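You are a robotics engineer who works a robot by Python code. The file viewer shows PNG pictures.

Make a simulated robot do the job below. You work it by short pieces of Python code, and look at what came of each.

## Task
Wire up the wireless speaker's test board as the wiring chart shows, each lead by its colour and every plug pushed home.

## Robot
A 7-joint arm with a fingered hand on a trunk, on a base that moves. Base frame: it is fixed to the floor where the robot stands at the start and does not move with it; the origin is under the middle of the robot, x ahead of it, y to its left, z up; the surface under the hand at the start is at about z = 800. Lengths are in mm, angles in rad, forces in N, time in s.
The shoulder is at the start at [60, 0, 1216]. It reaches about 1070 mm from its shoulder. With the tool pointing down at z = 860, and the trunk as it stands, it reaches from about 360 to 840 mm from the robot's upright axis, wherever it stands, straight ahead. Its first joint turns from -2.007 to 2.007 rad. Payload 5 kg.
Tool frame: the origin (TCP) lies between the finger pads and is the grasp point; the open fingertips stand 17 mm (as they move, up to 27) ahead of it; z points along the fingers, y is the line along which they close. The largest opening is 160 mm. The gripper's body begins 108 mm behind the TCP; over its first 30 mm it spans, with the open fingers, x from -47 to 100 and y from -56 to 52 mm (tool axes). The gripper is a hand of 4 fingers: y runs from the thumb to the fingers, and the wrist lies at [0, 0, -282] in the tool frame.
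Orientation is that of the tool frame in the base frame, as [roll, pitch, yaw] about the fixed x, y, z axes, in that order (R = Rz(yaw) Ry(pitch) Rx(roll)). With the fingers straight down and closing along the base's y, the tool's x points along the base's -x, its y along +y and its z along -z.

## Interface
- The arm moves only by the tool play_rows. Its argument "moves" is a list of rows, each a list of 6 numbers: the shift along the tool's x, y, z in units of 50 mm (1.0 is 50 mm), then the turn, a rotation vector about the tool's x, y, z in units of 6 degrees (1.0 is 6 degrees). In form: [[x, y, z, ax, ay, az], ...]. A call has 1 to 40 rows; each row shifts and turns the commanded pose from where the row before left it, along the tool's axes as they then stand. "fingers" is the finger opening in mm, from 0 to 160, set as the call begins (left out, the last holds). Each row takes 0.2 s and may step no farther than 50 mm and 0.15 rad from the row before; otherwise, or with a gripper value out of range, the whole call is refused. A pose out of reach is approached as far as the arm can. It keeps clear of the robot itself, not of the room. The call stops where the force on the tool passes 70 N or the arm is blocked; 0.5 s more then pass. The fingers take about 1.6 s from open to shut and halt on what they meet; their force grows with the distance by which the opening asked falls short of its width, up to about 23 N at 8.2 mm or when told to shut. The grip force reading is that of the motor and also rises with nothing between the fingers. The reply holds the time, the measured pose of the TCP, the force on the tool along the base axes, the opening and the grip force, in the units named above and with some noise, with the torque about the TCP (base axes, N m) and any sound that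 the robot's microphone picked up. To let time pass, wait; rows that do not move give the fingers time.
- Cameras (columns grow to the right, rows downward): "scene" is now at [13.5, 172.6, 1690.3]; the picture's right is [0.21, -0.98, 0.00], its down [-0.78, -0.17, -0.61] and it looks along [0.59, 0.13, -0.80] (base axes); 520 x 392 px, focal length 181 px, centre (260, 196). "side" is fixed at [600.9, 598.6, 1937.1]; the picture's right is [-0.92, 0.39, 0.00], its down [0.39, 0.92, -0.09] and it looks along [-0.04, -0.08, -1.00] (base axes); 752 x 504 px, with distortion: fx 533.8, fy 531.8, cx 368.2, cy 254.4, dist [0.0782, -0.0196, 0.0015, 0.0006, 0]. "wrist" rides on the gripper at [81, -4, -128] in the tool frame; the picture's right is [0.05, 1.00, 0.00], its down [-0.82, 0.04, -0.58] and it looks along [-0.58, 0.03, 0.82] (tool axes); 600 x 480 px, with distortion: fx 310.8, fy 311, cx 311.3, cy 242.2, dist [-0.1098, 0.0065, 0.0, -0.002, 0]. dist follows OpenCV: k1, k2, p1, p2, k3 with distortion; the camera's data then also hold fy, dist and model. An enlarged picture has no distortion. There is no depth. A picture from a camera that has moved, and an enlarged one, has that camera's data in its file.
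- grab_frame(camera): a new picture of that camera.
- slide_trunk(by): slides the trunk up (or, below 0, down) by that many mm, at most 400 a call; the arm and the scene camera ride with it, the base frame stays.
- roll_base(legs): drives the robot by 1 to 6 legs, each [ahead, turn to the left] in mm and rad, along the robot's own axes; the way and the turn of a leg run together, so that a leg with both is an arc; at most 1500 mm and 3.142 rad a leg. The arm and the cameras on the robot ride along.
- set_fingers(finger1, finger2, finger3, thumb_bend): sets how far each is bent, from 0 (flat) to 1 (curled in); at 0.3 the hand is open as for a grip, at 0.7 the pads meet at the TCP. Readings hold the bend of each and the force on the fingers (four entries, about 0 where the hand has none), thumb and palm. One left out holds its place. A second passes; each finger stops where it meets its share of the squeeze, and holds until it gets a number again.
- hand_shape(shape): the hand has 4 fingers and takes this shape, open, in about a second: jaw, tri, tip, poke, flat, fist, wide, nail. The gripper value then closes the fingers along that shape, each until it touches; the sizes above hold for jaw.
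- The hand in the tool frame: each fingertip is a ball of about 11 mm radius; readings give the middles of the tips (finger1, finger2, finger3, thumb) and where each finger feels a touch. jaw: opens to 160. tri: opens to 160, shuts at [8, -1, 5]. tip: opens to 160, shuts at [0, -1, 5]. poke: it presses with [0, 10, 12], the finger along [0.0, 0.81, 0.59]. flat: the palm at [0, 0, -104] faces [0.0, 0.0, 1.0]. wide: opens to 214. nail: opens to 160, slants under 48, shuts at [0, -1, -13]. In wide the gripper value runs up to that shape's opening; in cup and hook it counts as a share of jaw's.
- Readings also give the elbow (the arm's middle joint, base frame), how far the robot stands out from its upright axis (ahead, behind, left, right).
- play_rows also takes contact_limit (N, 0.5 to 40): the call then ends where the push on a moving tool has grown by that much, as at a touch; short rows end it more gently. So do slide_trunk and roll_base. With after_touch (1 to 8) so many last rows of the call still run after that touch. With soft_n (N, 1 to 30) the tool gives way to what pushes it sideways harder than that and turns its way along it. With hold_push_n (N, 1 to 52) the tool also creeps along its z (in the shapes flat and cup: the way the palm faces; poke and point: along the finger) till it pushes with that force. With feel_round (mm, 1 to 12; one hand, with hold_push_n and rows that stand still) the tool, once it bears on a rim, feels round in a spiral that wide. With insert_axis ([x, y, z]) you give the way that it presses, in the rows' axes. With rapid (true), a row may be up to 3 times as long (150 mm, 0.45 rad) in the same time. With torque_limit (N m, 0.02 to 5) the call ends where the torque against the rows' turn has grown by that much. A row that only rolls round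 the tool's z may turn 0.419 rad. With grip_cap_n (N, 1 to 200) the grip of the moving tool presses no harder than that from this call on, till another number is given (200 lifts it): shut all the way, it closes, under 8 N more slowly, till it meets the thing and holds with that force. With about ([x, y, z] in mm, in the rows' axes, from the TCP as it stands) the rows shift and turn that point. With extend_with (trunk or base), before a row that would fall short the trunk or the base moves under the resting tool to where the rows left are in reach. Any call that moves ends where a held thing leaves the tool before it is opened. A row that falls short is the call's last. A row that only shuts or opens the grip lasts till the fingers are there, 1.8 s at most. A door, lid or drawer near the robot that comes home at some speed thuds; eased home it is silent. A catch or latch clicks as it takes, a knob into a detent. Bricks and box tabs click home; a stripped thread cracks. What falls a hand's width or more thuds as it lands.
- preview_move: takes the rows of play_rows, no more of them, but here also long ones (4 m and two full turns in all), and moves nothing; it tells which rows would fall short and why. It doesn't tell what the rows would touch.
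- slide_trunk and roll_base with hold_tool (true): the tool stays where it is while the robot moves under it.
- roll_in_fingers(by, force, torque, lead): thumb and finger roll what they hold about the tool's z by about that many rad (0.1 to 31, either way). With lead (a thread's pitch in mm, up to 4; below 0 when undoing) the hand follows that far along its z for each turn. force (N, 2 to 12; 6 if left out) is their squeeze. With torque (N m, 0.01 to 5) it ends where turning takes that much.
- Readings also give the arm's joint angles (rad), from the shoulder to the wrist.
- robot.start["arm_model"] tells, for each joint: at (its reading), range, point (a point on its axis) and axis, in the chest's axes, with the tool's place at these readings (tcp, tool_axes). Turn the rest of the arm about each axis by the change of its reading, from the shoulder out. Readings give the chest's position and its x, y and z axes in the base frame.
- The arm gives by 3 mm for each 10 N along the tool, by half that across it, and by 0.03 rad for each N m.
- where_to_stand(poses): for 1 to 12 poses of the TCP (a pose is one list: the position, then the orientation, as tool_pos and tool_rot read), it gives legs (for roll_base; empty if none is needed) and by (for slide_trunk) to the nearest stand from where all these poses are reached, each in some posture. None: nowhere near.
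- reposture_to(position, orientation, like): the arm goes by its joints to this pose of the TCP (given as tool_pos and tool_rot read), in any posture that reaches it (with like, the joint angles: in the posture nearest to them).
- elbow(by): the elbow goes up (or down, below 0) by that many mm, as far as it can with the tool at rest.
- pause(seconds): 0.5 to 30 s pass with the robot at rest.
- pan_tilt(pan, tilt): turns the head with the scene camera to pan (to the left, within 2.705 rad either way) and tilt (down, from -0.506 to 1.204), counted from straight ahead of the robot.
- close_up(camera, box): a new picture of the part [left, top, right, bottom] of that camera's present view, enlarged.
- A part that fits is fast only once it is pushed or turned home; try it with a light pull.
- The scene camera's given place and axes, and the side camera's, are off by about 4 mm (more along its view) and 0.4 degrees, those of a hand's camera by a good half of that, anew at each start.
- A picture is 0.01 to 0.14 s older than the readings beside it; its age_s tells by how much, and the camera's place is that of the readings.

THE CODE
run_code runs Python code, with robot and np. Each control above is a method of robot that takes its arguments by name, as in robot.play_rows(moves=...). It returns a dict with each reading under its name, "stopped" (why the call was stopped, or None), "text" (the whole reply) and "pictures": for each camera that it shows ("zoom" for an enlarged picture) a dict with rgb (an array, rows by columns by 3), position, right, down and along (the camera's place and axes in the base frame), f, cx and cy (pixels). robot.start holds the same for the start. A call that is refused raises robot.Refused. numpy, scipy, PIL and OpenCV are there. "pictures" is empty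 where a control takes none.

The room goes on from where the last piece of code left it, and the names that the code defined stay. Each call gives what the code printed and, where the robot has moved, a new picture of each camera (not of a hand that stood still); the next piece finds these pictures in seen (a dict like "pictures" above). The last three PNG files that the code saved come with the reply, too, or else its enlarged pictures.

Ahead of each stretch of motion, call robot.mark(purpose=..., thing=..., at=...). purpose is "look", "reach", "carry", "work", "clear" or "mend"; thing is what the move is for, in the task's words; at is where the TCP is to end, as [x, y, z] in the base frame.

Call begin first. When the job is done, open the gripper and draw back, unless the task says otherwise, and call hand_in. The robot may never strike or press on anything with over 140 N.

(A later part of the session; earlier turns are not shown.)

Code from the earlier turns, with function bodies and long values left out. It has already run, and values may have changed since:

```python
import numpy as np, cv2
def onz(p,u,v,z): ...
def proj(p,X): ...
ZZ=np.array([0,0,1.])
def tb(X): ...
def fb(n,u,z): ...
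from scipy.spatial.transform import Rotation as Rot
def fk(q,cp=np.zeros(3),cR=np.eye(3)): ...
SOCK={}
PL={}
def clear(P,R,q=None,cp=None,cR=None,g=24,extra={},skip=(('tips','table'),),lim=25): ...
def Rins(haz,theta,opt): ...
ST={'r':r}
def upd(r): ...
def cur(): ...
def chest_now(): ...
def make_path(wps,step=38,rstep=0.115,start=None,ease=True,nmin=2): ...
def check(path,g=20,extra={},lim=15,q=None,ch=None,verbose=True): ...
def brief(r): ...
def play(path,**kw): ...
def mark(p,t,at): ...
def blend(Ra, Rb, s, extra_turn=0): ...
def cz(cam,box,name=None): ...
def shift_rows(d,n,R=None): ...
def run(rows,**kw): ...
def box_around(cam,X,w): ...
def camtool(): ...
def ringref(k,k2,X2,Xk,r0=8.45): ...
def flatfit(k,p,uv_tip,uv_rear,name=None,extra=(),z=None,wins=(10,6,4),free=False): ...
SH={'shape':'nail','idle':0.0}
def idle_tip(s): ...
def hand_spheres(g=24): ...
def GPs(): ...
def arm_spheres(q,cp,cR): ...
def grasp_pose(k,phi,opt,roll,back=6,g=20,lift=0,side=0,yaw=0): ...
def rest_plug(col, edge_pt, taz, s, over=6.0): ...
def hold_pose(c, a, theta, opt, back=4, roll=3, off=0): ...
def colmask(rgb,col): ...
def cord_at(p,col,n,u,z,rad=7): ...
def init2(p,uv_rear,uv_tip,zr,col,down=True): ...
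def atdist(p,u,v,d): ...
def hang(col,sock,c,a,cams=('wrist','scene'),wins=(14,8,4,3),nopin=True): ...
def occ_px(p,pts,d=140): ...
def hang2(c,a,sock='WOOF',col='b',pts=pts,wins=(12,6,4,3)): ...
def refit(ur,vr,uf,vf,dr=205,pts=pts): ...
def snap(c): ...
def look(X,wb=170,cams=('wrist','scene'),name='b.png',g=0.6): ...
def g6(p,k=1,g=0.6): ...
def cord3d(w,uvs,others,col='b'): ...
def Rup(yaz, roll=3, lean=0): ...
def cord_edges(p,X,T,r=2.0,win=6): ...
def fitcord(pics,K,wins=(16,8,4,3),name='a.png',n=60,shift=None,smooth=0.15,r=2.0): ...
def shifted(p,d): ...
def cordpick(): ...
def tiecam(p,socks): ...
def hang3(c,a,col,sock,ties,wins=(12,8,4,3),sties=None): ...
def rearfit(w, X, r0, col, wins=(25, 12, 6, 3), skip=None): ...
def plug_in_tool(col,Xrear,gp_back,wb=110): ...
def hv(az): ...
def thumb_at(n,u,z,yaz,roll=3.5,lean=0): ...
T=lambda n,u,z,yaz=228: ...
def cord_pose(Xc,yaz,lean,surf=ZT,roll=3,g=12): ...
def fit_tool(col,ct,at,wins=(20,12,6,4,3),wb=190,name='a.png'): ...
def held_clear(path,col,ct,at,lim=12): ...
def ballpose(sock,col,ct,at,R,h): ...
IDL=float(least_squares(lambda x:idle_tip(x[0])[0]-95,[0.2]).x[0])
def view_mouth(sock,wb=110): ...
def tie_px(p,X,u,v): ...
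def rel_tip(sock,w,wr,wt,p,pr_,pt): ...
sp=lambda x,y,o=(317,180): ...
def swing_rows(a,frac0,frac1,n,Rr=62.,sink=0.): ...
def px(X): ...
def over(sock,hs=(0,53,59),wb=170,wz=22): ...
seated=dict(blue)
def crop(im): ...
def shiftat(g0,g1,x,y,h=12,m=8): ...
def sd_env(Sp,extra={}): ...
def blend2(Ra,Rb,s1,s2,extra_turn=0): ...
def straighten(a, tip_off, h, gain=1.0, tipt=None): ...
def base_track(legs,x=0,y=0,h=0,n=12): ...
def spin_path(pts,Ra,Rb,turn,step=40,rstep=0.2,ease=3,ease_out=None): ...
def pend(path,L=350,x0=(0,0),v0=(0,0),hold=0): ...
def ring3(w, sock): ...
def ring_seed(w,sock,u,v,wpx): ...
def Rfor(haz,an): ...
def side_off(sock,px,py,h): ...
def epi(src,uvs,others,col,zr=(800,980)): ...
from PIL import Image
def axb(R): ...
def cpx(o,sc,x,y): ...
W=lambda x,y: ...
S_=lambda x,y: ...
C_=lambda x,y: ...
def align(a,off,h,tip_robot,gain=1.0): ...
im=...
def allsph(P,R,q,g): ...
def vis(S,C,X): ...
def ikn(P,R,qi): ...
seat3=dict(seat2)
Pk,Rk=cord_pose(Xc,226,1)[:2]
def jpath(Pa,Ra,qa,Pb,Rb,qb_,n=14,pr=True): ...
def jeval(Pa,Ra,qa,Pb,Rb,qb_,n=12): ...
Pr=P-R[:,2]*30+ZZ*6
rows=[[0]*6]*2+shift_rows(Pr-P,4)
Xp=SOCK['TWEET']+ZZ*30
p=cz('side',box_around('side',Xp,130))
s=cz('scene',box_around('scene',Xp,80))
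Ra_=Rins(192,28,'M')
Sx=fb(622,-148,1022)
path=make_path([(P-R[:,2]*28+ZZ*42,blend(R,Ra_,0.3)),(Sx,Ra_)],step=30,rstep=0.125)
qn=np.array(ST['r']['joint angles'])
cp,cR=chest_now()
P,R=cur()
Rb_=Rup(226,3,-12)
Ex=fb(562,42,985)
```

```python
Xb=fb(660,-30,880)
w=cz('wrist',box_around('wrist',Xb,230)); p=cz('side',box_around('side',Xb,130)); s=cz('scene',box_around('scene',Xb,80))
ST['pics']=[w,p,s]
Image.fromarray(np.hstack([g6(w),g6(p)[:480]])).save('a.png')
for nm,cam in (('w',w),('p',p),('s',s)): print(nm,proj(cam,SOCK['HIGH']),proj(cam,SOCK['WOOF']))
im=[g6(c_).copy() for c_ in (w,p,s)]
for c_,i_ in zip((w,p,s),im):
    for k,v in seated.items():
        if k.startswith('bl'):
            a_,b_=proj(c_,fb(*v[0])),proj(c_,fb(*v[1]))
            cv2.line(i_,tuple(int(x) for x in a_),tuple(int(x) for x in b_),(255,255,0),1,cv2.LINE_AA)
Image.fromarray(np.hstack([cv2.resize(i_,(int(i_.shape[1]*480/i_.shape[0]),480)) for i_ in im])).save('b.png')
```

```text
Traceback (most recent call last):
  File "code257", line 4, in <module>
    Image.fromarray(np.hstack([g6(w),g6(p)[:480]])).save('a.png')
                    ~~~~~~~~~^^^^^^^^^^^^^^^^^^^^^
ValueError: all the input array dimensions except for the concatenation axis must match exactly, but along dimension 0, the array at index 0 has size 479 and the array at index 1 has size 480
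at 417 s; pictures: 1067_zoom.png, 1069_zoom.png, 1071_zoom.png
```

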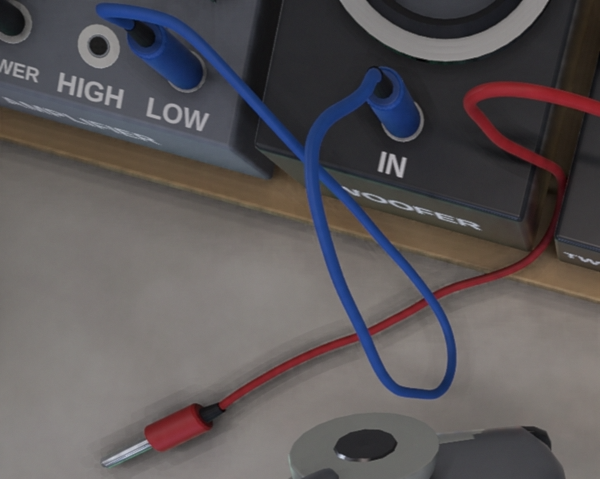

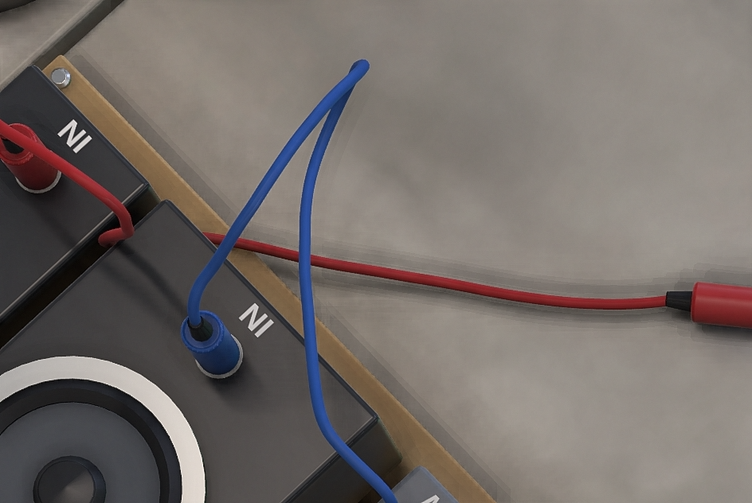

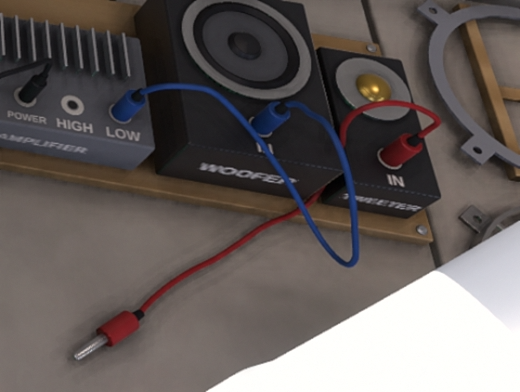

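```python
def hs(ims,h=480): return np.hstack([cv2.resize(i_,(int(i_.shape[1]*h/i_.shape[0]),h)) for i_ in ims])
im=[g6(c_).copy() for c_ in (w,p,s)]
for c_,i_ in zip((w,p,s),im):
    for k,v in seated.items():
        if k.startswith('bl'):
            a_,b_=proj(c_,fb(*v[0])),proj(c_,fb(*v[1]))
            cv2.line(i_,tuple(int(x) for x in a_),tuple(int(x) for x in b_),(255,255,0),1,cv2.LINE_AA)
Image.fromarray(hs(im)).save('b.png')
epi(w,[(373,76),(355,100),(325,122),(312,155),(318,220),(340,285),(365,340),(392,390),(430,392),(450,355),(425,290),(370,228),(280,135),(230,80),(170,25),(125,10),(103,10)],[p,s],'b',zr=(830,990))
for (Ex_,le) in (((585,32,975),-8),((575,38,965),-6),((590,30,975),-12)):
    Rb_=Rup(226,3,le); Ex=fb(*Ex_)
    qa,qb,X,m,dev=jeval(P,R,qn,Ex,Rb_,[0.7,0.3,0.08,2.4,2.5,-0.3,-0.7])
    print(qb,m)
    pth=make_path([(Pk+ZZ*28-Rk[:,0]*24,Rk),(Pk,Rk)],start=(Ex,Rb_)); q=qb; Q=[]
    for Pp,Rp in pth: q=ikn(Pp,Rp,q)[0]; Q.append(q)
    print(np.array(Q)[::2])
```

```text
(373, 76) [[727, -37, 894], [721, -44, 911], [718, -47, 920]] [[736, -28, 870], [725, -39, 900], [721, -44, 913], [719, -46, 917]]
(355, 100) [[707, -47, 929]] [[722, -27, 880], [715, -35, 901], [711, -41, 914], [706, -47, 930]]
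(325, 122) [[693, -45, 944]] [[704, -28, 904], [693, -45, 944]]
(312, 155) [[694, -23, 898], [682, -46, 949]] [[693, -25, 902], [682, -46, 950]]
(318, 220) [[667, -43, 930], [664, -51, 948]] [[671, -33, 904], [664, -51, 948]]
(340, 285) [[649, -54, 929], [648, -57, 937]] [[651, -44, 901], [648, -58, 938]]
(365, 340) [[634, -64, 922]] [[634, -55, 894], [634, -65, 924]]
(392, 390) [[619, -72, 905]] [[619, -68, 890], [619, -72, 906]]
(430, 392) [[621, -81, 882]] [[621, -80, 878], [622, -82, 888]]
(450, 355) [[638, -82, 863], [638, -84, 873]] [[638, -81, 862], [638, -86, 887]]
(425, 290) [[661, -67, 869], [659, -73, 893]] [[661, -66, 868], [657, -77, 909]]
(370, 228) [[676, -47, 891], [670, -58, 924]] [[676, -46, 888], [669, -61, 933]]
(280, 135) [[714, 21, 831], [714, 20, 833], [693, -20, 917], [682, -41, 961]] [[694, -17, 911], [693, -21, 918], [683, -39, 957]]
(230, 80) [[717, 21, 879], [704, -3, 922], [703, -6, 926], [688, -34, 977]] [[728, 42, 841], [705, -1, 918], [698, -14, 941], [695, -20, 952], [693, -23, 958]]
(170, 25) [[719, 25, 912], [709, 7, 940]] [[732, 50, 873], [729, 44, 882], [714, 17, 924]]
(125, 10) [[718, 38, 915], [701, 3, 965]] [[721, 44, 907], [720, 41, 911], [717, 35, 919], [715, 32, 924]]
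(103, 10) [[718, 49, 910], [717, 47, 912], [695, -2, 979]] [[717, 47, 912], [716, 44, 916], [713, 38, 924], [711, 33, 931]]
[ 0.88  0.27  0.32  2.39  2.83 -0.45 -0.89] 43.3
[[ 0.88  0.27  0.32  2.39  2.83 -0.45 -0.89]
 [ 0.83  0.38  0.26  2.37  2.74 -0.41 -0.84]
 [ 0.78  0.62  0.19  2.27  2.67 -0.36 -0.8 ]
 [ 0.74  0.79  0.14  2.15  2.63 -0.32 -0.79]]
[ 0.89  0.29  0.32  2.4   2.83 -0.46 -0.9 ] 36.1
[[ 0.89  0.29  0.32  2.4   2.83 -0.46 -0.9 ]
 [ 0.84  0.4   0.26  2.38  2.75 -0.41 -0.85]
 [ 0.77  0.62  0.19  2.27  2.67 -0.35 -0.81]
 [ 0.74  0.79  0.14  2.15  2.63 -0.32 -0.8 ]]
[ 0.8   0.25  0.25  2.43  2.71 -0.35 -0.82] 44.5
[[ 0.8   0.25  0.25  2.43  2.71 -0.35 -0.82]
 [ 0.77  0.37  0.21  2.39  2.65 -0.33 -0.78]
 [ 0.77  0.61  0.19  2.27  2.65 -0.35 -0.79]
 [ 0.75  0.79  0.15  2.15  2.62 -0.32 -0.78]]
at 417 s; pictures: b.png
```

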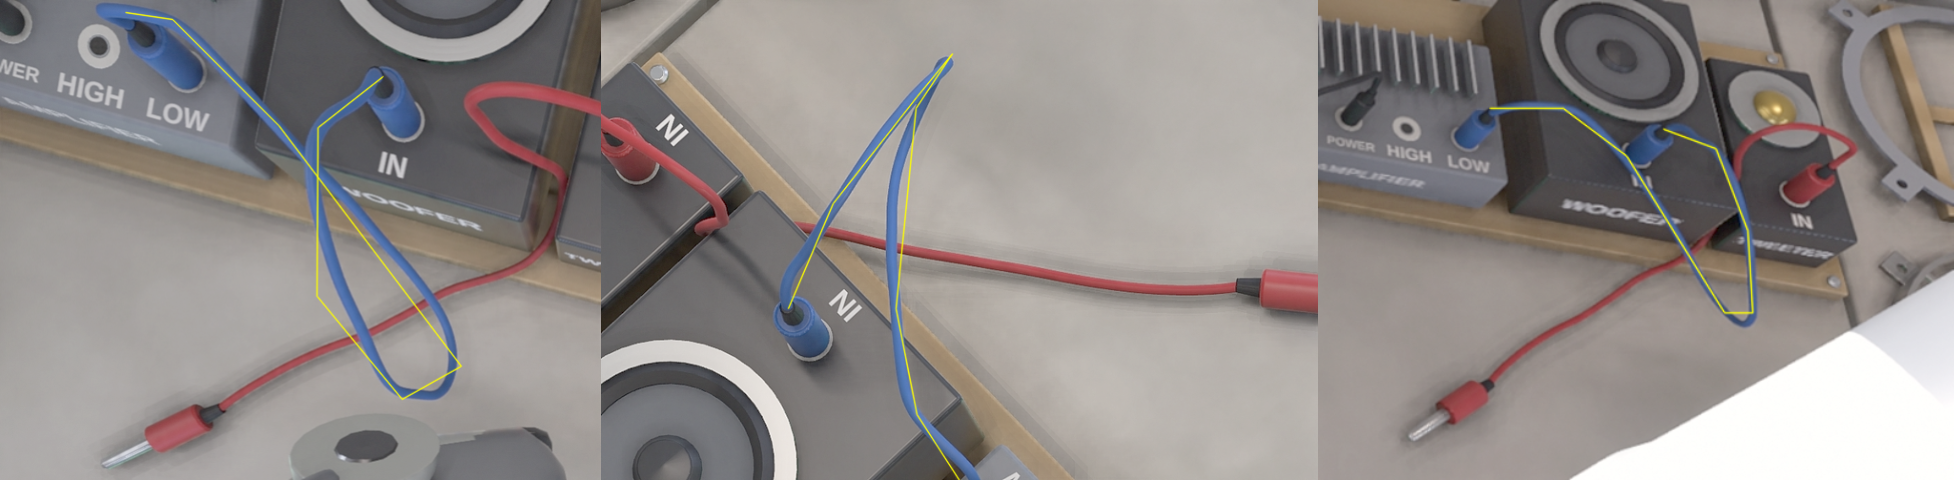

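```python
bl=[(724,-45,905),(719,-46,918),(706,-47,930),(693,-45,944),(682,-46,949),(664,-51,948),(648,-57,937),(634,-64,923),(619,-72,905),(621,-81,882),(638,-82,863),(661,-67,868),(676,-47,890),(693,-20,915),(705,-2,920),(714,17,922),(720,40,913),(724,52,895)]
seat3={k:v for k,v in seat3.items() if not k.startswith('bl')}
for i in range(len(bl)-1): seat3['bl%d'%i]=(np.array(bl[i],float),np.array(bl[i+1],float),2.2)
Rb_=Rup(226,3,-12); Ex=fb(588,32,975)
qa,qb,X,m,dev=jeval(P,R,qn,Ex,Rb_,[0.9,0.26,0.36,2.43,2.6,-0.37,-0.73]); print(qb,m,dev)
mark('reach','red lead, free plug',Pk)
r=robot.reposture_to(position=[float(x) for x in Ex],orientation=[float(x) for x in Rot.from_matrix(Rb_).as_euler('xyz')],like=[float(x) for x in qb])
upd(r); brief(r); print(r['stopped'])
```

```text
[ 0.91  0.25  0.37  2.44  2.63 -0.37 -0.73] 49.0 84.01532402192274
t 421.1 stop None | pos [587.4   32.43 975.4 ] F [-0.6  -0.74  0.4 ] M [-0.02, 0.0, 0.04] gap 12.1 gf 0.1 [0.1, 0.0, 0.1, 0.1, 0.1, 0.1]
  tips [[30.0, 123.1, -15.1], [0.8, 17.2, -11.7], [-30.5, 125.4, -14.8], [0.1, -19.1, -13.7]] q [0.953, 0.257, 0.405, 2.44, 2.613, -0.375, -0.717] chest z 1216.8
None
at 421 s; pictures: scene, wrist, side
```

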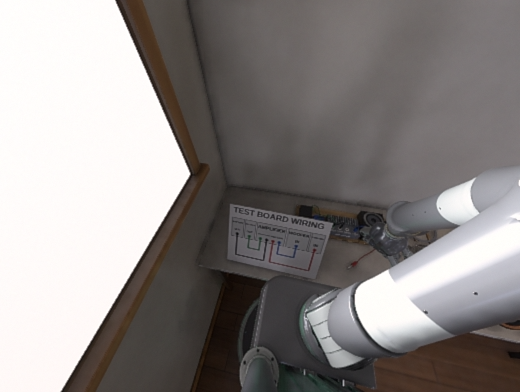

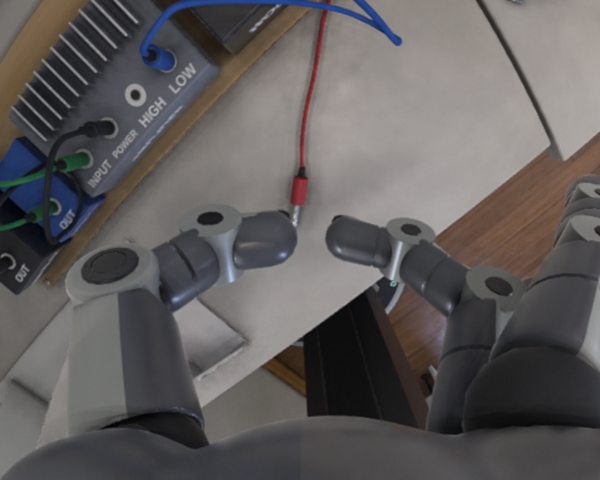

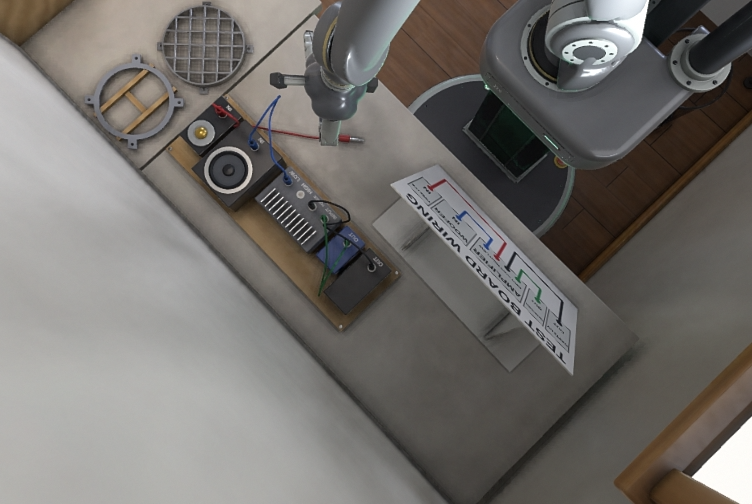

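```python
w=cz('wrist',box_around('wrist',fb(590,28,804),170))
Image.fromarray(g6(w)).save('a.png')
c0,t0=PL['r_a']['c'],PL['r_a']['t']
print(proj(w,c0+44*t0),proj(w,c0-14*t0))
from scipy import ndimage as ndi
m=colmask(w['rgb'],'r'); 
for v in range(10,270,20):
    xs=np.nonzero(m[v])[0]
    if len(xs): print(v,xs.mean(),len(xs),tb(onz(w,xs.mean(),v,801.5)))
```

```text
[263.31 484.76] [292.28 303.37]
10 315.0 15 [633.75 -16.02 801.5 ]
30 310.0 15 [630.96 -11.79 801.5 ]
50 306.0 15 [627.95  -7.71 801.5 ]
70 302.5 14 [624.81  -3.69 801.5 ]
90 299.0 15 [621.62   0.4  801.5 ]
110 295.5 14 [618.39   4.54 801.5 ]
130 293.5 14 [614.84   8.42 801.5 ]
150 291.0 13 [611.33  12.46 801.5 ]
170 289.5 14 [607.59  16.34 801.5 ]
190 288.0 13 [603.79  20.29 801.5 ]
210 287.0 13 [599.84  24.17 801.5 ]
230 287.0 13 [595.64  27.9  801.5 ]
250 287.0 13 [591.38  31.69 801.5 ]
at 421 s; pictures: a.png
```

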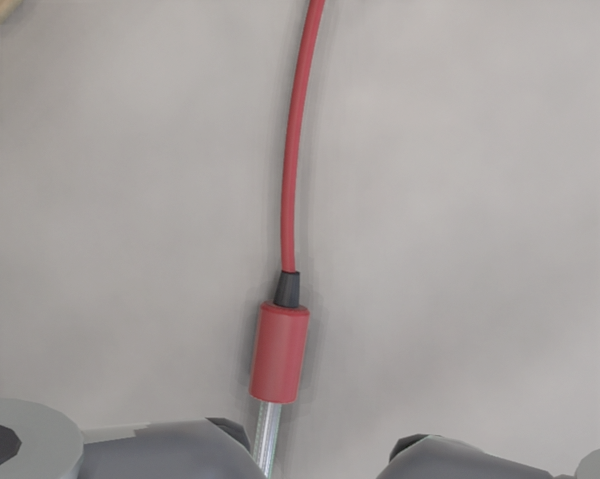

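```python
P,R=cur(); cp,cR=chest_now(); SH['idle']=0
Xc=fb(607.5,16,801.5)
for yaz in (222,226,230):
  for le in (0,3):
    Pk,Rk=cord_pose(Xc,yaz,le)[:2]
    print(yaz,le,[c for c in clear(Pk,Rk,g=12,extra=seat3,lim=16) if c[1] not in('dist','knuck','pinch')][:4])
Pk,Rk=cord_pose(Xc,225,1)[:2]
xh=Rk[:,0].copy(); xh[2]=0
Ppre=Pk+ZZ*26-xh*18
path=make_path([(Pk+ZZ*90-xh*38,blend(R,Rk,0.6)),(Ppre,Rk)],step=28,rstep=0.1)
check(path+make_path([(Pk,Rk)],start=(Ppre,Rk),step=8),g=12,extra=seat3,lim=12)
mark('reach','red lead, free plug',Pk)
r=play(path)
w=cz('wrist',box_around('wrist',Xc-xh*10,170))
Image.fromarray(g6(w)).save('a.png')
p=cz('side',box_around('side',Xb,130)); s=cz('scene',box_around('scene',Xb,80))
Image.fromarray(hs([g6(p),g6(s)])).save('b.png')
```

```text
222 0 [(-0.5, 'cam', 'bl12'), (2.2, 'cam', 'bl5'), (2.6, 'cam', 'bl13'), (3.4, 'cam', 'bl6')]
222 3 [(-3.5, 'cam', 'bl12'), (2.8, 'cam', 'bl13'), (3.3, 'cam', 'bl4'), (4.8, 'cam', 'bl5')]
226 0 [(-4.1, 'cam', 'bl12'), (-2.7, 'cam', 'bl13'), (5.6, 'cam', 'bl5'), (6.8, 'cam', 'bl4')]
226 3 [(-7.4, 'cam', 'bl12'), (-3.5, 'cam', 'bl13'), (5.7, 'cam', 'bl4'), (6.8, 'cam', 'bl3')]
230 0 [(-7.3, 'cam', 'bl12'), (-7.2, 'cam', 'bl13'), (8.0, 'cam', 'bl4'), (9.0, 'cam', 'bl5')]
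230 3 [(-11.4, 'cam', 'bl12'), (-9.8, 'cam', 'bl13'), (8.2, 'cam', 'bl3'), (8.6, 'cam', 'bl4')]
rows 15 q end [ 0.82  0.82  0.23  2.12  2.46 -0.37 -0.61] 
 near: [(-4.5, 15, ('cam', 'bl12')), (-2.4, 12, ('cam', 'bl5')), (-2.0, 15, ('cam', 'bl13')), (-1.9, 11, ('cam', 'bl4')), (2.2, 15, ('dist', 'table')), (2.9, 12, ('cam', 'bl6')), (4.7, 15, ('knuck', 'table')), (4.8, 15, ('pinch', 'table')), (6.9, 12, ('cam', 'bl3')), (8.5, 13, ('cam', 'bl2')), (10.5, 15, ('f1', 'table')), (11.1, 15, ('cam', 'bl1')), (11.5, 15, ('f3', 'table'))]
t 423.0 stop None | pos [593.19  28.22 824.  ] F [ 0.26  0.12 -0.1 ] M [0.01, 0.03, 0.02] gap 12.1 gf 0.0 [0.0, 0.1, 0.0, 0.0, 0.0, 0.0]
  tips [[30.0, 123.1, -15.1], [0.8, 17.2, -11.7], [-30.5, 125.4, -14.8], [0.1, -19.1, -13.7]] q [0.826, 0.749, 0.246, 2.196, 2.473, -0.374, -0.606] chest z 1218.5
   ["joints allow a turn about the tool's z of: [3.84, -2.967]"]
  err [-0.39  0.62 -1.12] [-0.15  0.19 -0.02]
at 423 s; pictures: scene, wrist, side, a.png, b.png
```

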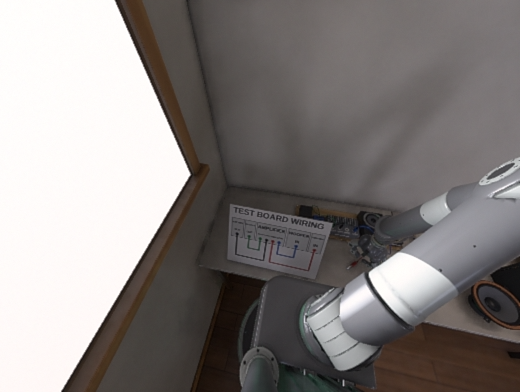

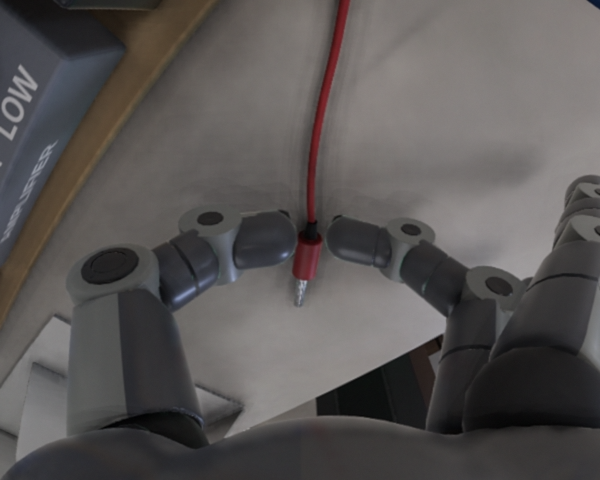

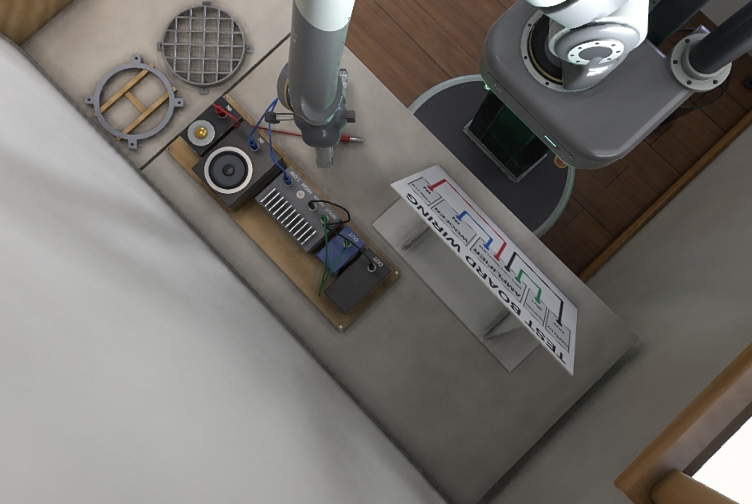

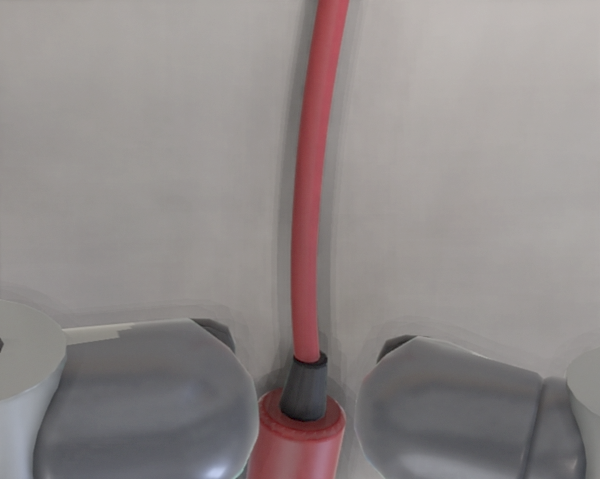

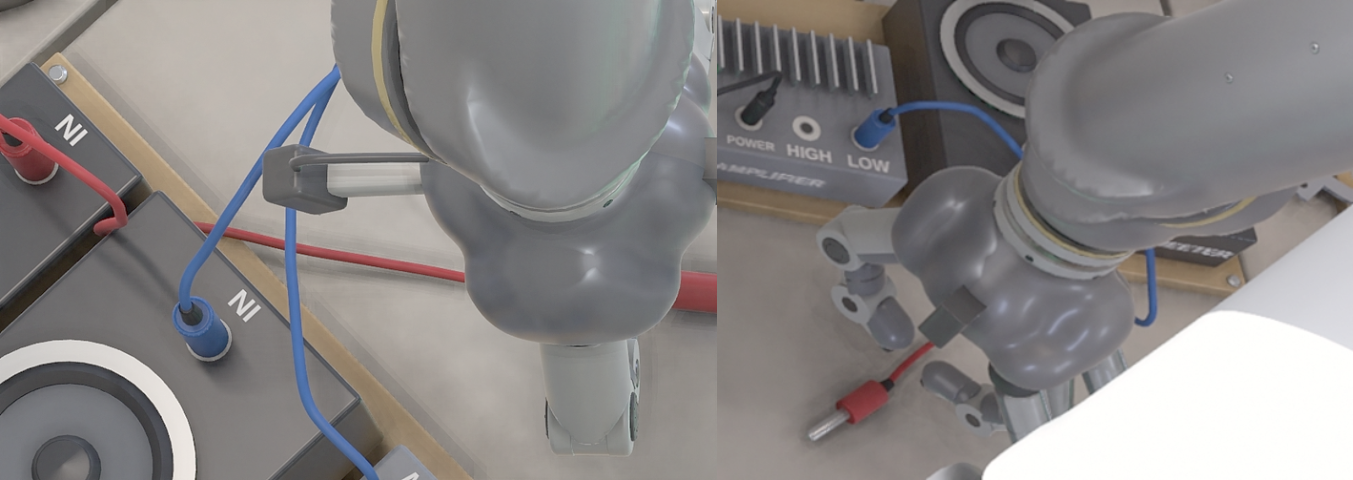

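```python
m=colmask(w['rgb'],'r'); P,R=cur(); Pc,Rc=camtool()[:2]
print(tb(P),tb(Pc), np.degrees(Rot.from_matrix(Rc@R.T).as_rotvec()))
se_=onz(w,310,357,806); print('sleeve',tb(se_))
f_=w['f']; C=np.array(w['position'])
cs=[]
for v in range(20,350,30):
    g=w['rgb'][v-2:v+3].astype(float).mean(0); e=g[:,0]-g[:,1]
    xs=np.nonzero(e>0.5*(e.max()+np.median(e)))[0]; xs=xs[(xs>250)&(xs<380)]
    X=onz(w,xs.mean(),v,801.5); dep=(X-C)@np.array(w['along'])
    cs.append(X); print(v,xs.mean(),len(xs),round(len(xs)*dep/f_,2),tb(X),round(np.linalg.norm((X-se_)[:2]),1),Rc.T@(X-Pc))
```

```text
[593.19  28.22 824.  ] [593.84  29.01 823.09] [-0.01  0.02  0.07]
sleeve [586.42  33.74 806.  ]
20 330.5 28 3.75 [622.16  -2.12 801.5 ] 50.6 [42.43  0.8  20.9 ]
50 325.5 28 3.81 [619.63   0.98 801.5 ] 46.7 [38.45  0.39 20.95]
80 320.5 28 3.87 [617.03   4.18 801.5 ] 42.6 [34.35 -0.03 21.  ]
110 316.5 26 3.66 [614.24   7.39 801.5 ] 38.3 [30.1  -0.33 21.06]
140 312.5 26 3.72 [611.35  10.71 801.5 ] 33.9 [25.71 -0.64 21.12]
170 309.5 26 3.79 [608.26  14.04 801.5 ] 29.4 [21.18 -0.82 21.19]
200 307.0 25 3.7 [605.01  17.43 801.5 ] 24.7 [16.48 -0.92 21.27]
230 305.0 25 3.77 [601.59  20.9  801.5 ] 19.9 [11.61 -0.96 21.36]
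260 304.0 25 3.84 [597.93  24.38 801.5 ] 14.8 [ 6.57 -0.84 21.46]
290 303.5 24 3.76 [594.09  27.93 801.5 ] 9.6 [ 1.34 -0.64 21.57]
320 304.5 24 3.83 [589.93  31.45 801.5 ] 4.2 [-4.1  -0.19 21.69]
at 423 s; pictures: none, as the robot has not moved
```

```python
Xc=fb(605.9,16.5,801.5)
Pk,Rk=cord_pose(Xc,225,1)[:2]
d=Pk-Pc; print(tb(d))
dh=d.copy(); dh[2]=0
rows=shift_rows(dh*0.35+ZZ*(-9),2)+shift_rows(dh*0.65+ZZ*(-10),3)+shift_rows(ZZ*(d[2]+19-3.0),4)
mark('reach','red lead, free plug',Pk)
r=run(rows,contact_limit=2.5)
w=cz('wrist',box_around('wrist',Xc,170))
p=cz('side',box_around('side',Xb,130)); s=cz('scene',box_around('scene',Xc,50))
Image.fromarray(hs([g6(w),g6(p),g6(s)])).save('a.png')
```

```text
[ 10.86 -13.65 -23.97]
t 425.5 stop stopped in row 9: the force on the tool changed by as much as was asked; the commanded pose now lies on the row's line, as far along as the tool got | pos [606.04  12.39 799.3 ] F [-0.39 -0.18  0.3 ] M [0.01, 0.02, 0.02] gap 12.6 gf 0.1 [0.0, 0.1, 0.0, 0.1, 0.8, 0.0]
  tips [[30.0, 123.1, -15.1], [0.8, 17.2, -11.7], [-30.5, 125.4, -14.8], [0.1, -19.1, -13.7]] q [0.82, 0.827, 0.229, 2.121, 2.449, -0.367, -0.606] chest z 1218.5
   ['touch: [-, -, -, [0.9, -19.8, -1.4]]', "joints allow a turn about the tool's z of: [4.014, -2.967]", "stopped in row 9: the force on the tool changed by as much as was asked; the commanded pose now lies on the row's line, as far along as the tool got"]
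at 425 s; pictures: scene, wrist, side, a.png
```

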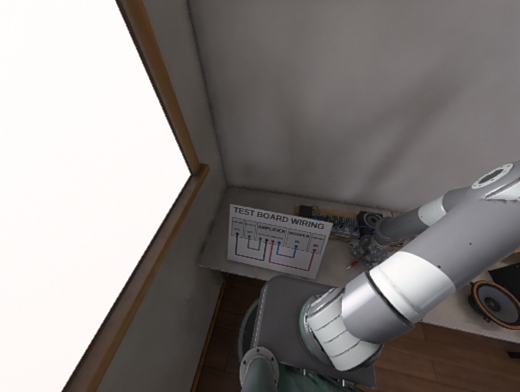

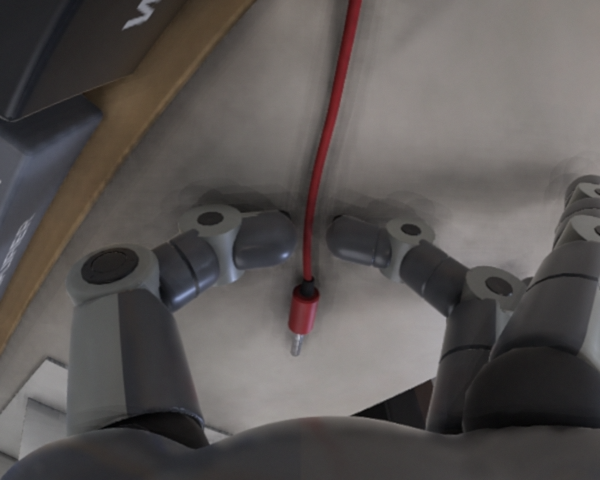

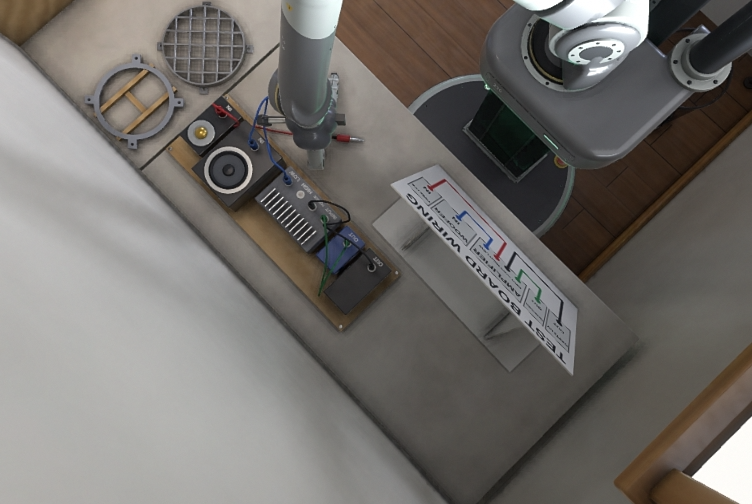

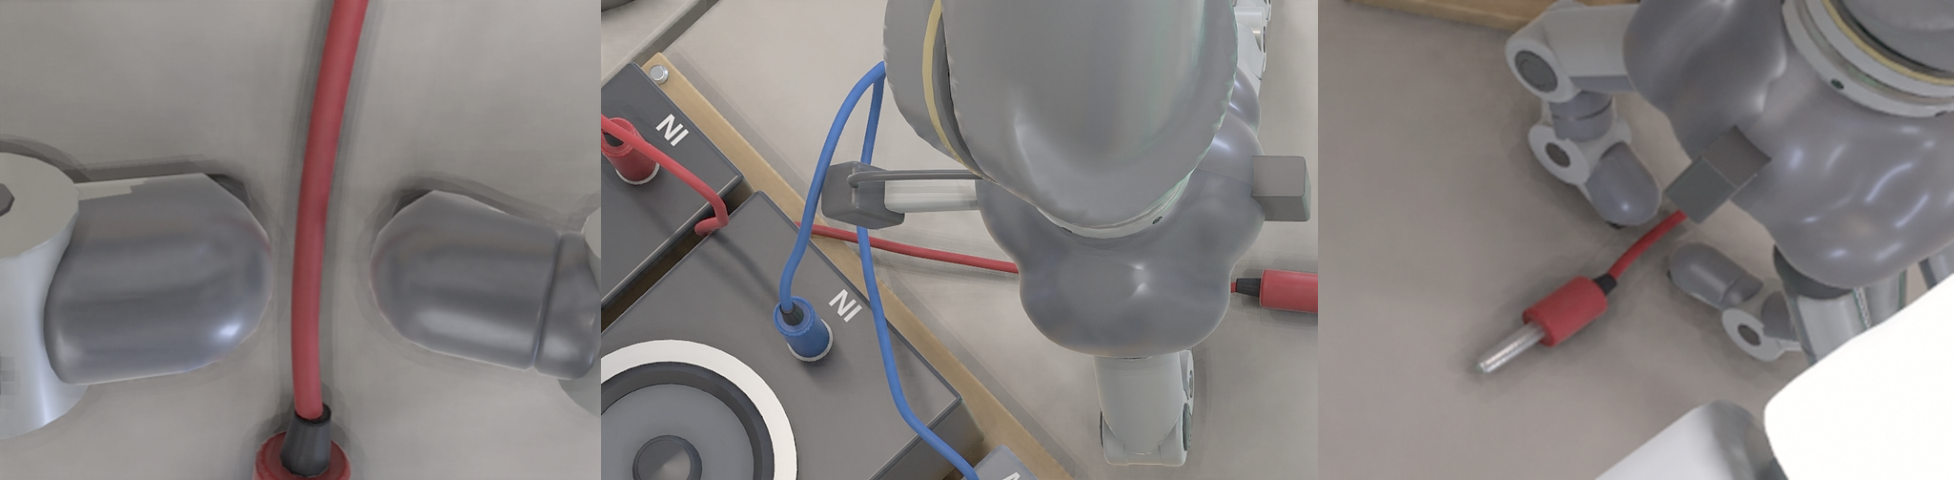

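```python
mark('reach','red lead, free plug',cur()[0])
r=run([[0]*6],fingers=0,grip_cap_n=8,hold_push_n=2)
w=cz('wrist',box_around('wrist',Xc,170)); s=cz('scene',box_around('scene',Xc,50))
Image.fromarray(hs([g6(w),g6(s)])).save('a.png')
```

```text
t 426.6 stop None | pos [605.79  11.73 800.7 ] F [0.44 0.05 5.  ] M [0.02, -0.04, -0.01] gap 0.0 gf 7.2 [0.0, 1.3, 0.0, 0.1, 2.7, 0.0]
  tips [[30.0, 123.1, -15.1], [0.1, 8.0, -9.9], [-30.5, 125.4, -14.8], [0.2, -12.5, -12.3]] q [0.822, 0.826, 0.23, 2.121, 2.45, -0.368, -0.606] chest z 1218.6
   ['touch: [-, [5.7, 0.9, 0.3], -, [0.8, -12.5, 0.4]]', "joints allow a turn about the tool's z of: [4.014, -2.967]"]
at 427 s; pictures: scene, wrist, side, a.png
```

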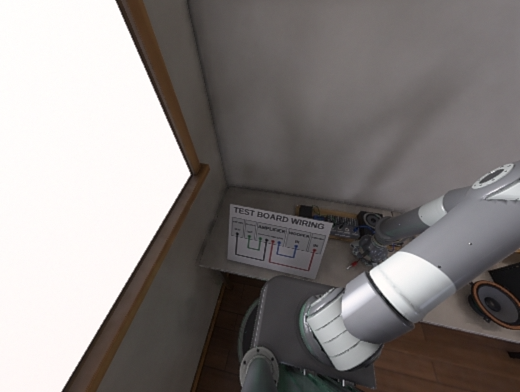

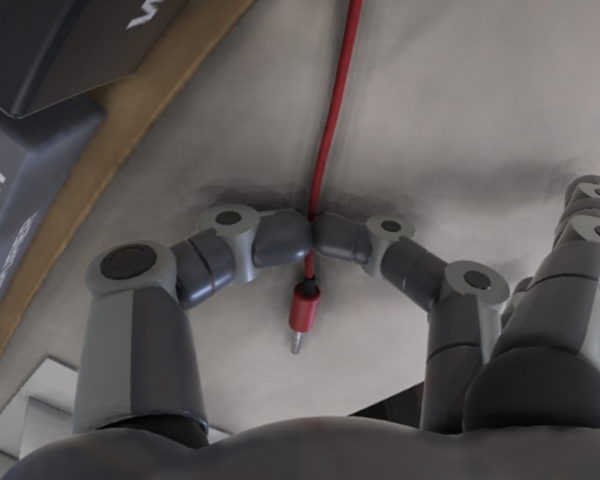

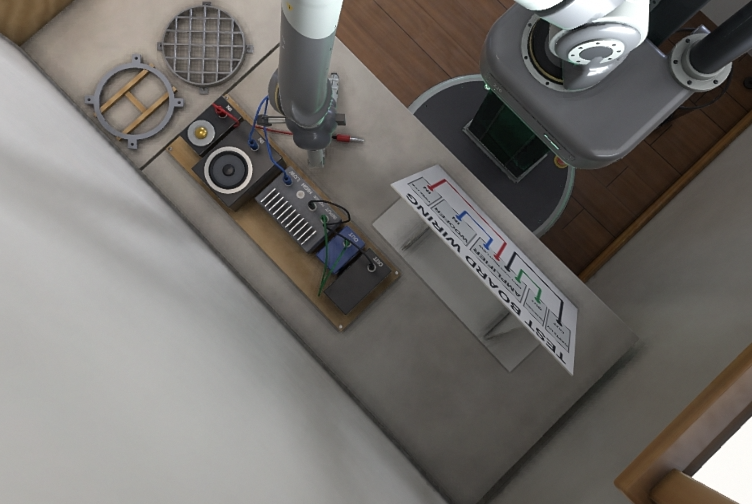

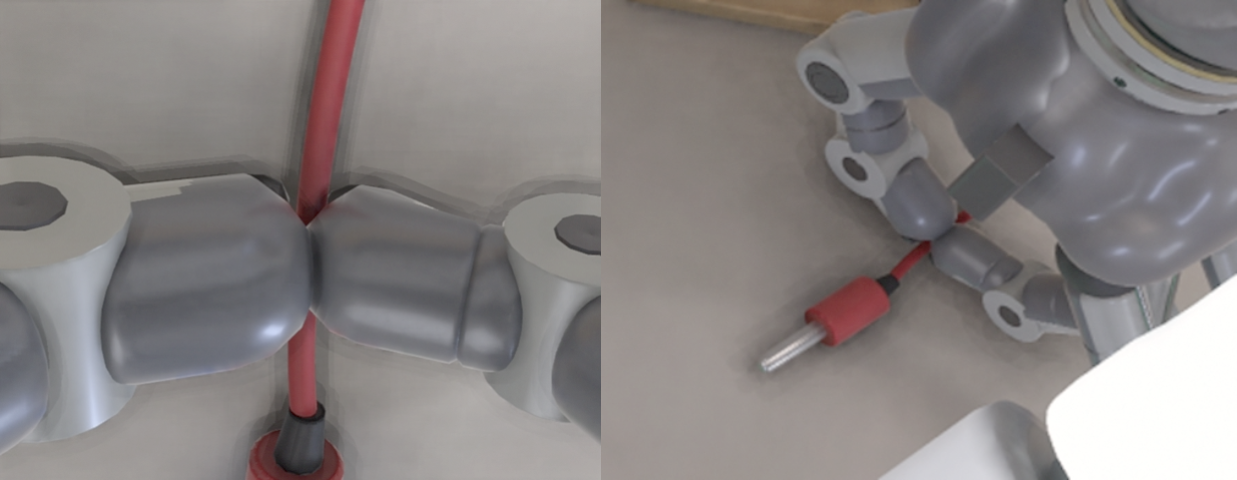

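```python
P,R=cur()
rows=shift_rows(ZZ*10,2)+shift_rows(ZZ*32-xh*26,4)
mark('carry','red lead, plug to amplifier HIGH',SOCK['HIGH']+ZZ*85)
r=run(rows,grip_cap_n=16)
P,R=cur()
w=cz('wrist',box_around('wrist',P+R@np.array([-25,0,5.]),220)); p=cz('side',box_around('side',Xb,130)); s=cz('scene',box_around('scene',P+R@np.array([-35,0,5.]),50))
ST['pics']=[w,p,s]
Image.fromarray(hs([g6(w),g6(p),g6(s)])).save('a.png')
```

```text
t 428.3 stop None | pos [586.32  29.84 842.6 ] F [ 0.07 -0.67 -0.7 ] M [-0.01, -0.01, 0.0] gap 0.0 gf 16.5 [0.1, 0.1, 0.0, 0.0, 0.0, 0.1]
  tips [[30.1, 96.3, 4.2], [0.1, 8.0, -9.9], [-30.0, 95.8, 3.6], [-0.5, -11.6, -13.3]] q [0.864, 0.7, 0.283, 2.231, 2.48, -0.398, -0.606] chest z 1218.5
   ["joints allow a turn about the tool's z of: [3.84, -2.967]"]
at 428 s; pictures: scene, wrist, side, a.png
```

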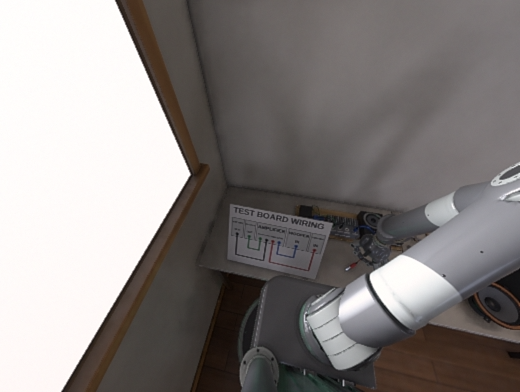

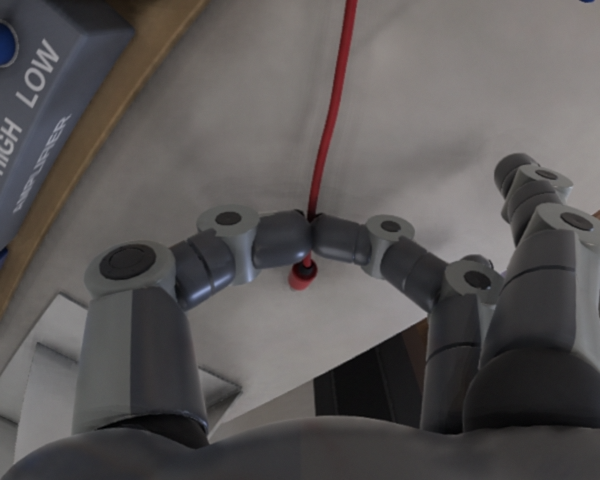

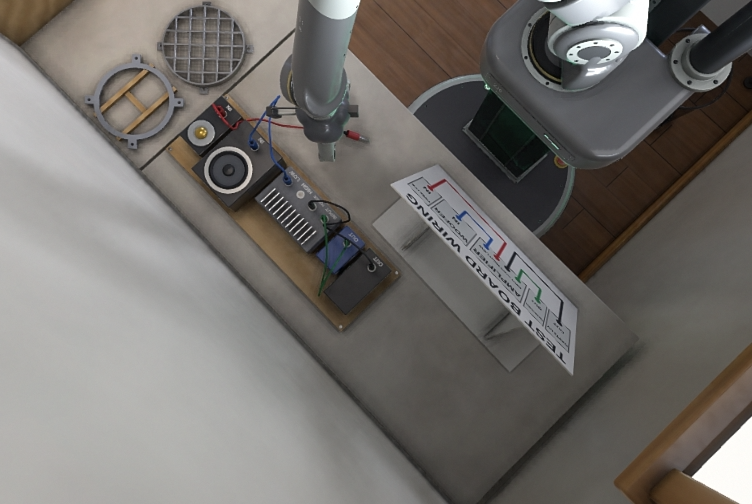

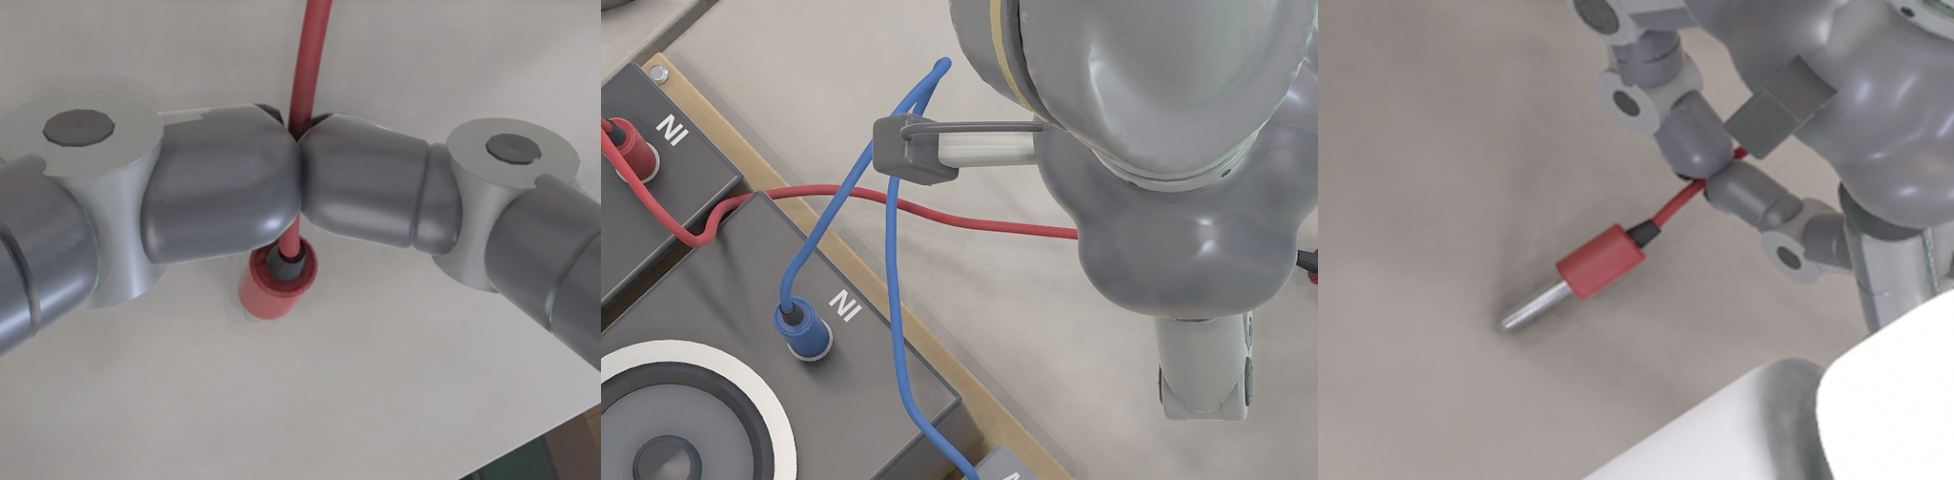

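```python
SH['idle']=IDL
from scipy.optimize import brentq
def hangmodel(th,d=26,lam=33,c=30,nat=89):
    # angles from straight down, positive toward the hand's side; returns plug tilt, sleeve offset(h,drop), tip offset
    a0=np.radians(nat-th)
    def sim(ph):
        x=c*np.sin(ph); ang=ph; n=26; ds=d/n; X=0;Z=0
        for i in range(n):
            ang+=x/lam**2*ds; x+=np.sin(ang)*ds; X+=np.sin(ang)*ds; Z+=np.cos(ang)*ds
        return ang,X,Z
    ph=brentq(lambda p_:sim(p_)[0]-a0,-1.5,1.5)
    _,X,Z=sim(ph)
    return np.degrees(ph),(X,Z),(X+68*np.sin(ph),Z+68*np.cos(ph))
for th in (0,20,40,55,62,68,75): print(th,np.round(np.hstack(hangmodel(th)),1))
def held_tip(Pp,Rp):
    pin=Pp+Rp@np.array([0,-1.5,-3]); dv=-Rp[:,0]
    a0=np.degrees(np.arccos(-dv[2])); h=dv.copy(); h[2]=0; h/=np.linalg.norm(h)
    ph,se,tp=hangmodel(89-a0)
    return pin+h*se[0]-ZZ*se[1],pin+h*tp[0]-ZZ*tp[1]
P,R=cur(); cp,cR=chest_now(); XH=SOCK['HIGH']
Rt=Rins(88,64,'M'); tipo=held_tip(np.zeros(3),Rt)[1]
Pt=XH+fb(-2,2,17)-tipo; print(tb(Pt))
wps=[(fb(592,42,915),Rins(125,3,'M')),(fb(640,45,975),Rins(105,14,'M')),(fb(705,50,982),Rins(91,38,'M')),(Pt,Rt)]
path=make_path(wps,step=22,rstep=0.085)
print(len(path)); check(path,g=0,extra=seat3,lim=22)
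q=np.array(ST['r']['joint angles'])
for Pp,Rp in path:
    q=ikn(Pp,Rp,q)[0]; se,tp=held_tip(Pp,Rp)
    pts=np.array([np.r_[se+(tp-se)*f,r_] for f,r_ in ((0.2,7.5),(0.5,7.5),(0.75,3.2),(1,3.2))])
    dd=sd_env(pts,seat3); mm=sorted((round(float(np.min(v))),k) for k,v in dd.items())[:2]
    print(np.round(tb(Pp)),np.round(tb(tp)),mm,np.round(q[2:],2))
```

```text
0 [45.5 23.1 10.5 71.5 58.2]
20 [34.2 19.6 16.4 57.8 72.7]
40 [23.8 14.9 21.1 42.3 83.3]
55 [16.3 10.7 23.6 29.7 88.9]
62 [12.9  8.6 24.5 23.7 90.8]
68 [10.   6.7 25.1 18.5 92. ]
75 [ 6.7  4.5 25.6 12.4 93.1]
[720.18  64.82 961.48]
23
rows 22 q end [-0.3   0.84 -0.21  2.03  2.28 -1.23  1.56] 
 near: [(12.5, 0, ('cam', 'bl4')), (12.5, 0, ('cam', 'bl5')), (17.1, 22, ('f3', 'k3')), (17.1, 22, ('f3', 'k4')), (19.9, 0, ('cam', 'bl6')), (20.0, 0, ('cam', 'bl3'))]
[586.  30. 843.] [536.  82. 789.] [(-13, 'table'), (113, 'board')] [ 0.29  2.23  2.48 -0.4  -0.61]
[586.  31. 850.] [537.  84. 795.] [(-6, 'table'), (114, 'board')] [ 0.3   2.24  2.5  -0.4  -0.61]
[587.  34. 863.] [539.  88. 809.] [(7, 'table'), (116, 'board')] [ 0.32  2.26  2.53 -0.41 -0.61]
[588.  38. 884.] [543.  94. 829.] [(27, 'table'), (121, 'board')] [ 0.36  2.29  2.58 -0.42 -0.6 ]
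[590.  41. 905.] [549.  99. 849.] [(47, 'table'), (123, 'amp')] [ 0.39  2.32  2.63 -0.43 -0.59]
[595.  43. 925.] [558. 102. 867.] [(65, 'table'), (124, 'amp')] [ 0.41  2.34  2.68 -0.43 -0.55]
[603.  43. 942.] [572. 105. 883.] [(81, 'table'), (120, 'amp')] [ 0.4   2.34  2.71 -0.44 -0.47]
[614.  44. 956.] [587. 106. 895.] [(94, 'table'), (114, 'amp')] [ 0.36  2.34  2.72 -0.46 -0.36]
[625.  44. 967.] [604. 107. 905.] [(103, 'table'), (104, 'amp')] [ 0.31  2.33  2.7  -0.47 -0.22]
[636.  45. 974.] [619. 107. 909.] [(93, 'amp'), (93, 'k3')] [ 0.25  2.32  2.64 -0.49 -0.05]
[646.  45. 976.] [634. 106. 910.] [(81, 'k3'), (82, 'amp')] [ 0.17  2.31  2.56 -0.51  0.15]
[658.  46. 978.] [650. 105. 909.] [(67, 'k3'), (70, 'amp')] [ 0.1   2.29  2.47 -0.54  0.34]
[671.  47. 980.] [666. 104. 908.] [(54, 'k3'), (57, 'POWp')] [ 0.05  2.26  2.4  -0.59  0.53]
[684.  48. 981.] [681. 102. 907.] [(42, 'k3'), (44, 'POWp')] [ 0.    2.23  2.34 -0.65  0.7 ]
[695.  48. 982.] [694. 100. 905.] [(34, 'k3'), (35, 'POWp')] [-0.04  2.21  2.29 -0.72  0.86]
[703.  49. 982.] [703.  97. 903.] [(29, 'POWp'), (29, 'k3')] [-0.07  2.18  2.26 -0.79  0.99]
[708.  51. 982.] [709.  95. 901.] [(27, 'POWp'), (27, 'k3')] [-0.1   2.16  2.24 -0.86  1.11]
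[712.  53. 980.] [713.  94. 897.] [(25, 'POWp'), (26, 'k3')] [-0.12  2.14  2.22 -0.94  1.22]
[715.  55. 977.] [717.  92. 892.] [(24, 'POWp'), (27, 'k3')] [-0.14  2.12  2.22 -1.01  1.32]
[718.  58. 972.] [720.  91. 886.] [(24, 'POWp'), (28, 'LOWp')] [-0.17  2.1   2.23 -1.09  1.41]
[720.  61. 967.] [722.  91. 879.] [(21, 'amp'), (24, 'POWp')] [-0.19  2.07  2.25 -1.16  1.49]
[720.  64. 963.] [722.  90. 874.] [(16, 'amp'), (23, 'LOWp')] [-0.2   2.04  2.27 -1.2   1.53]
[720.  65. 961.] [723.  90. 872.] [(14, 'amp'), (22, 'LOWp')] [-0.21  2.03  2.28 -1.23  1.56]
at 428 s; pictures: none, as the robot has not moved
```

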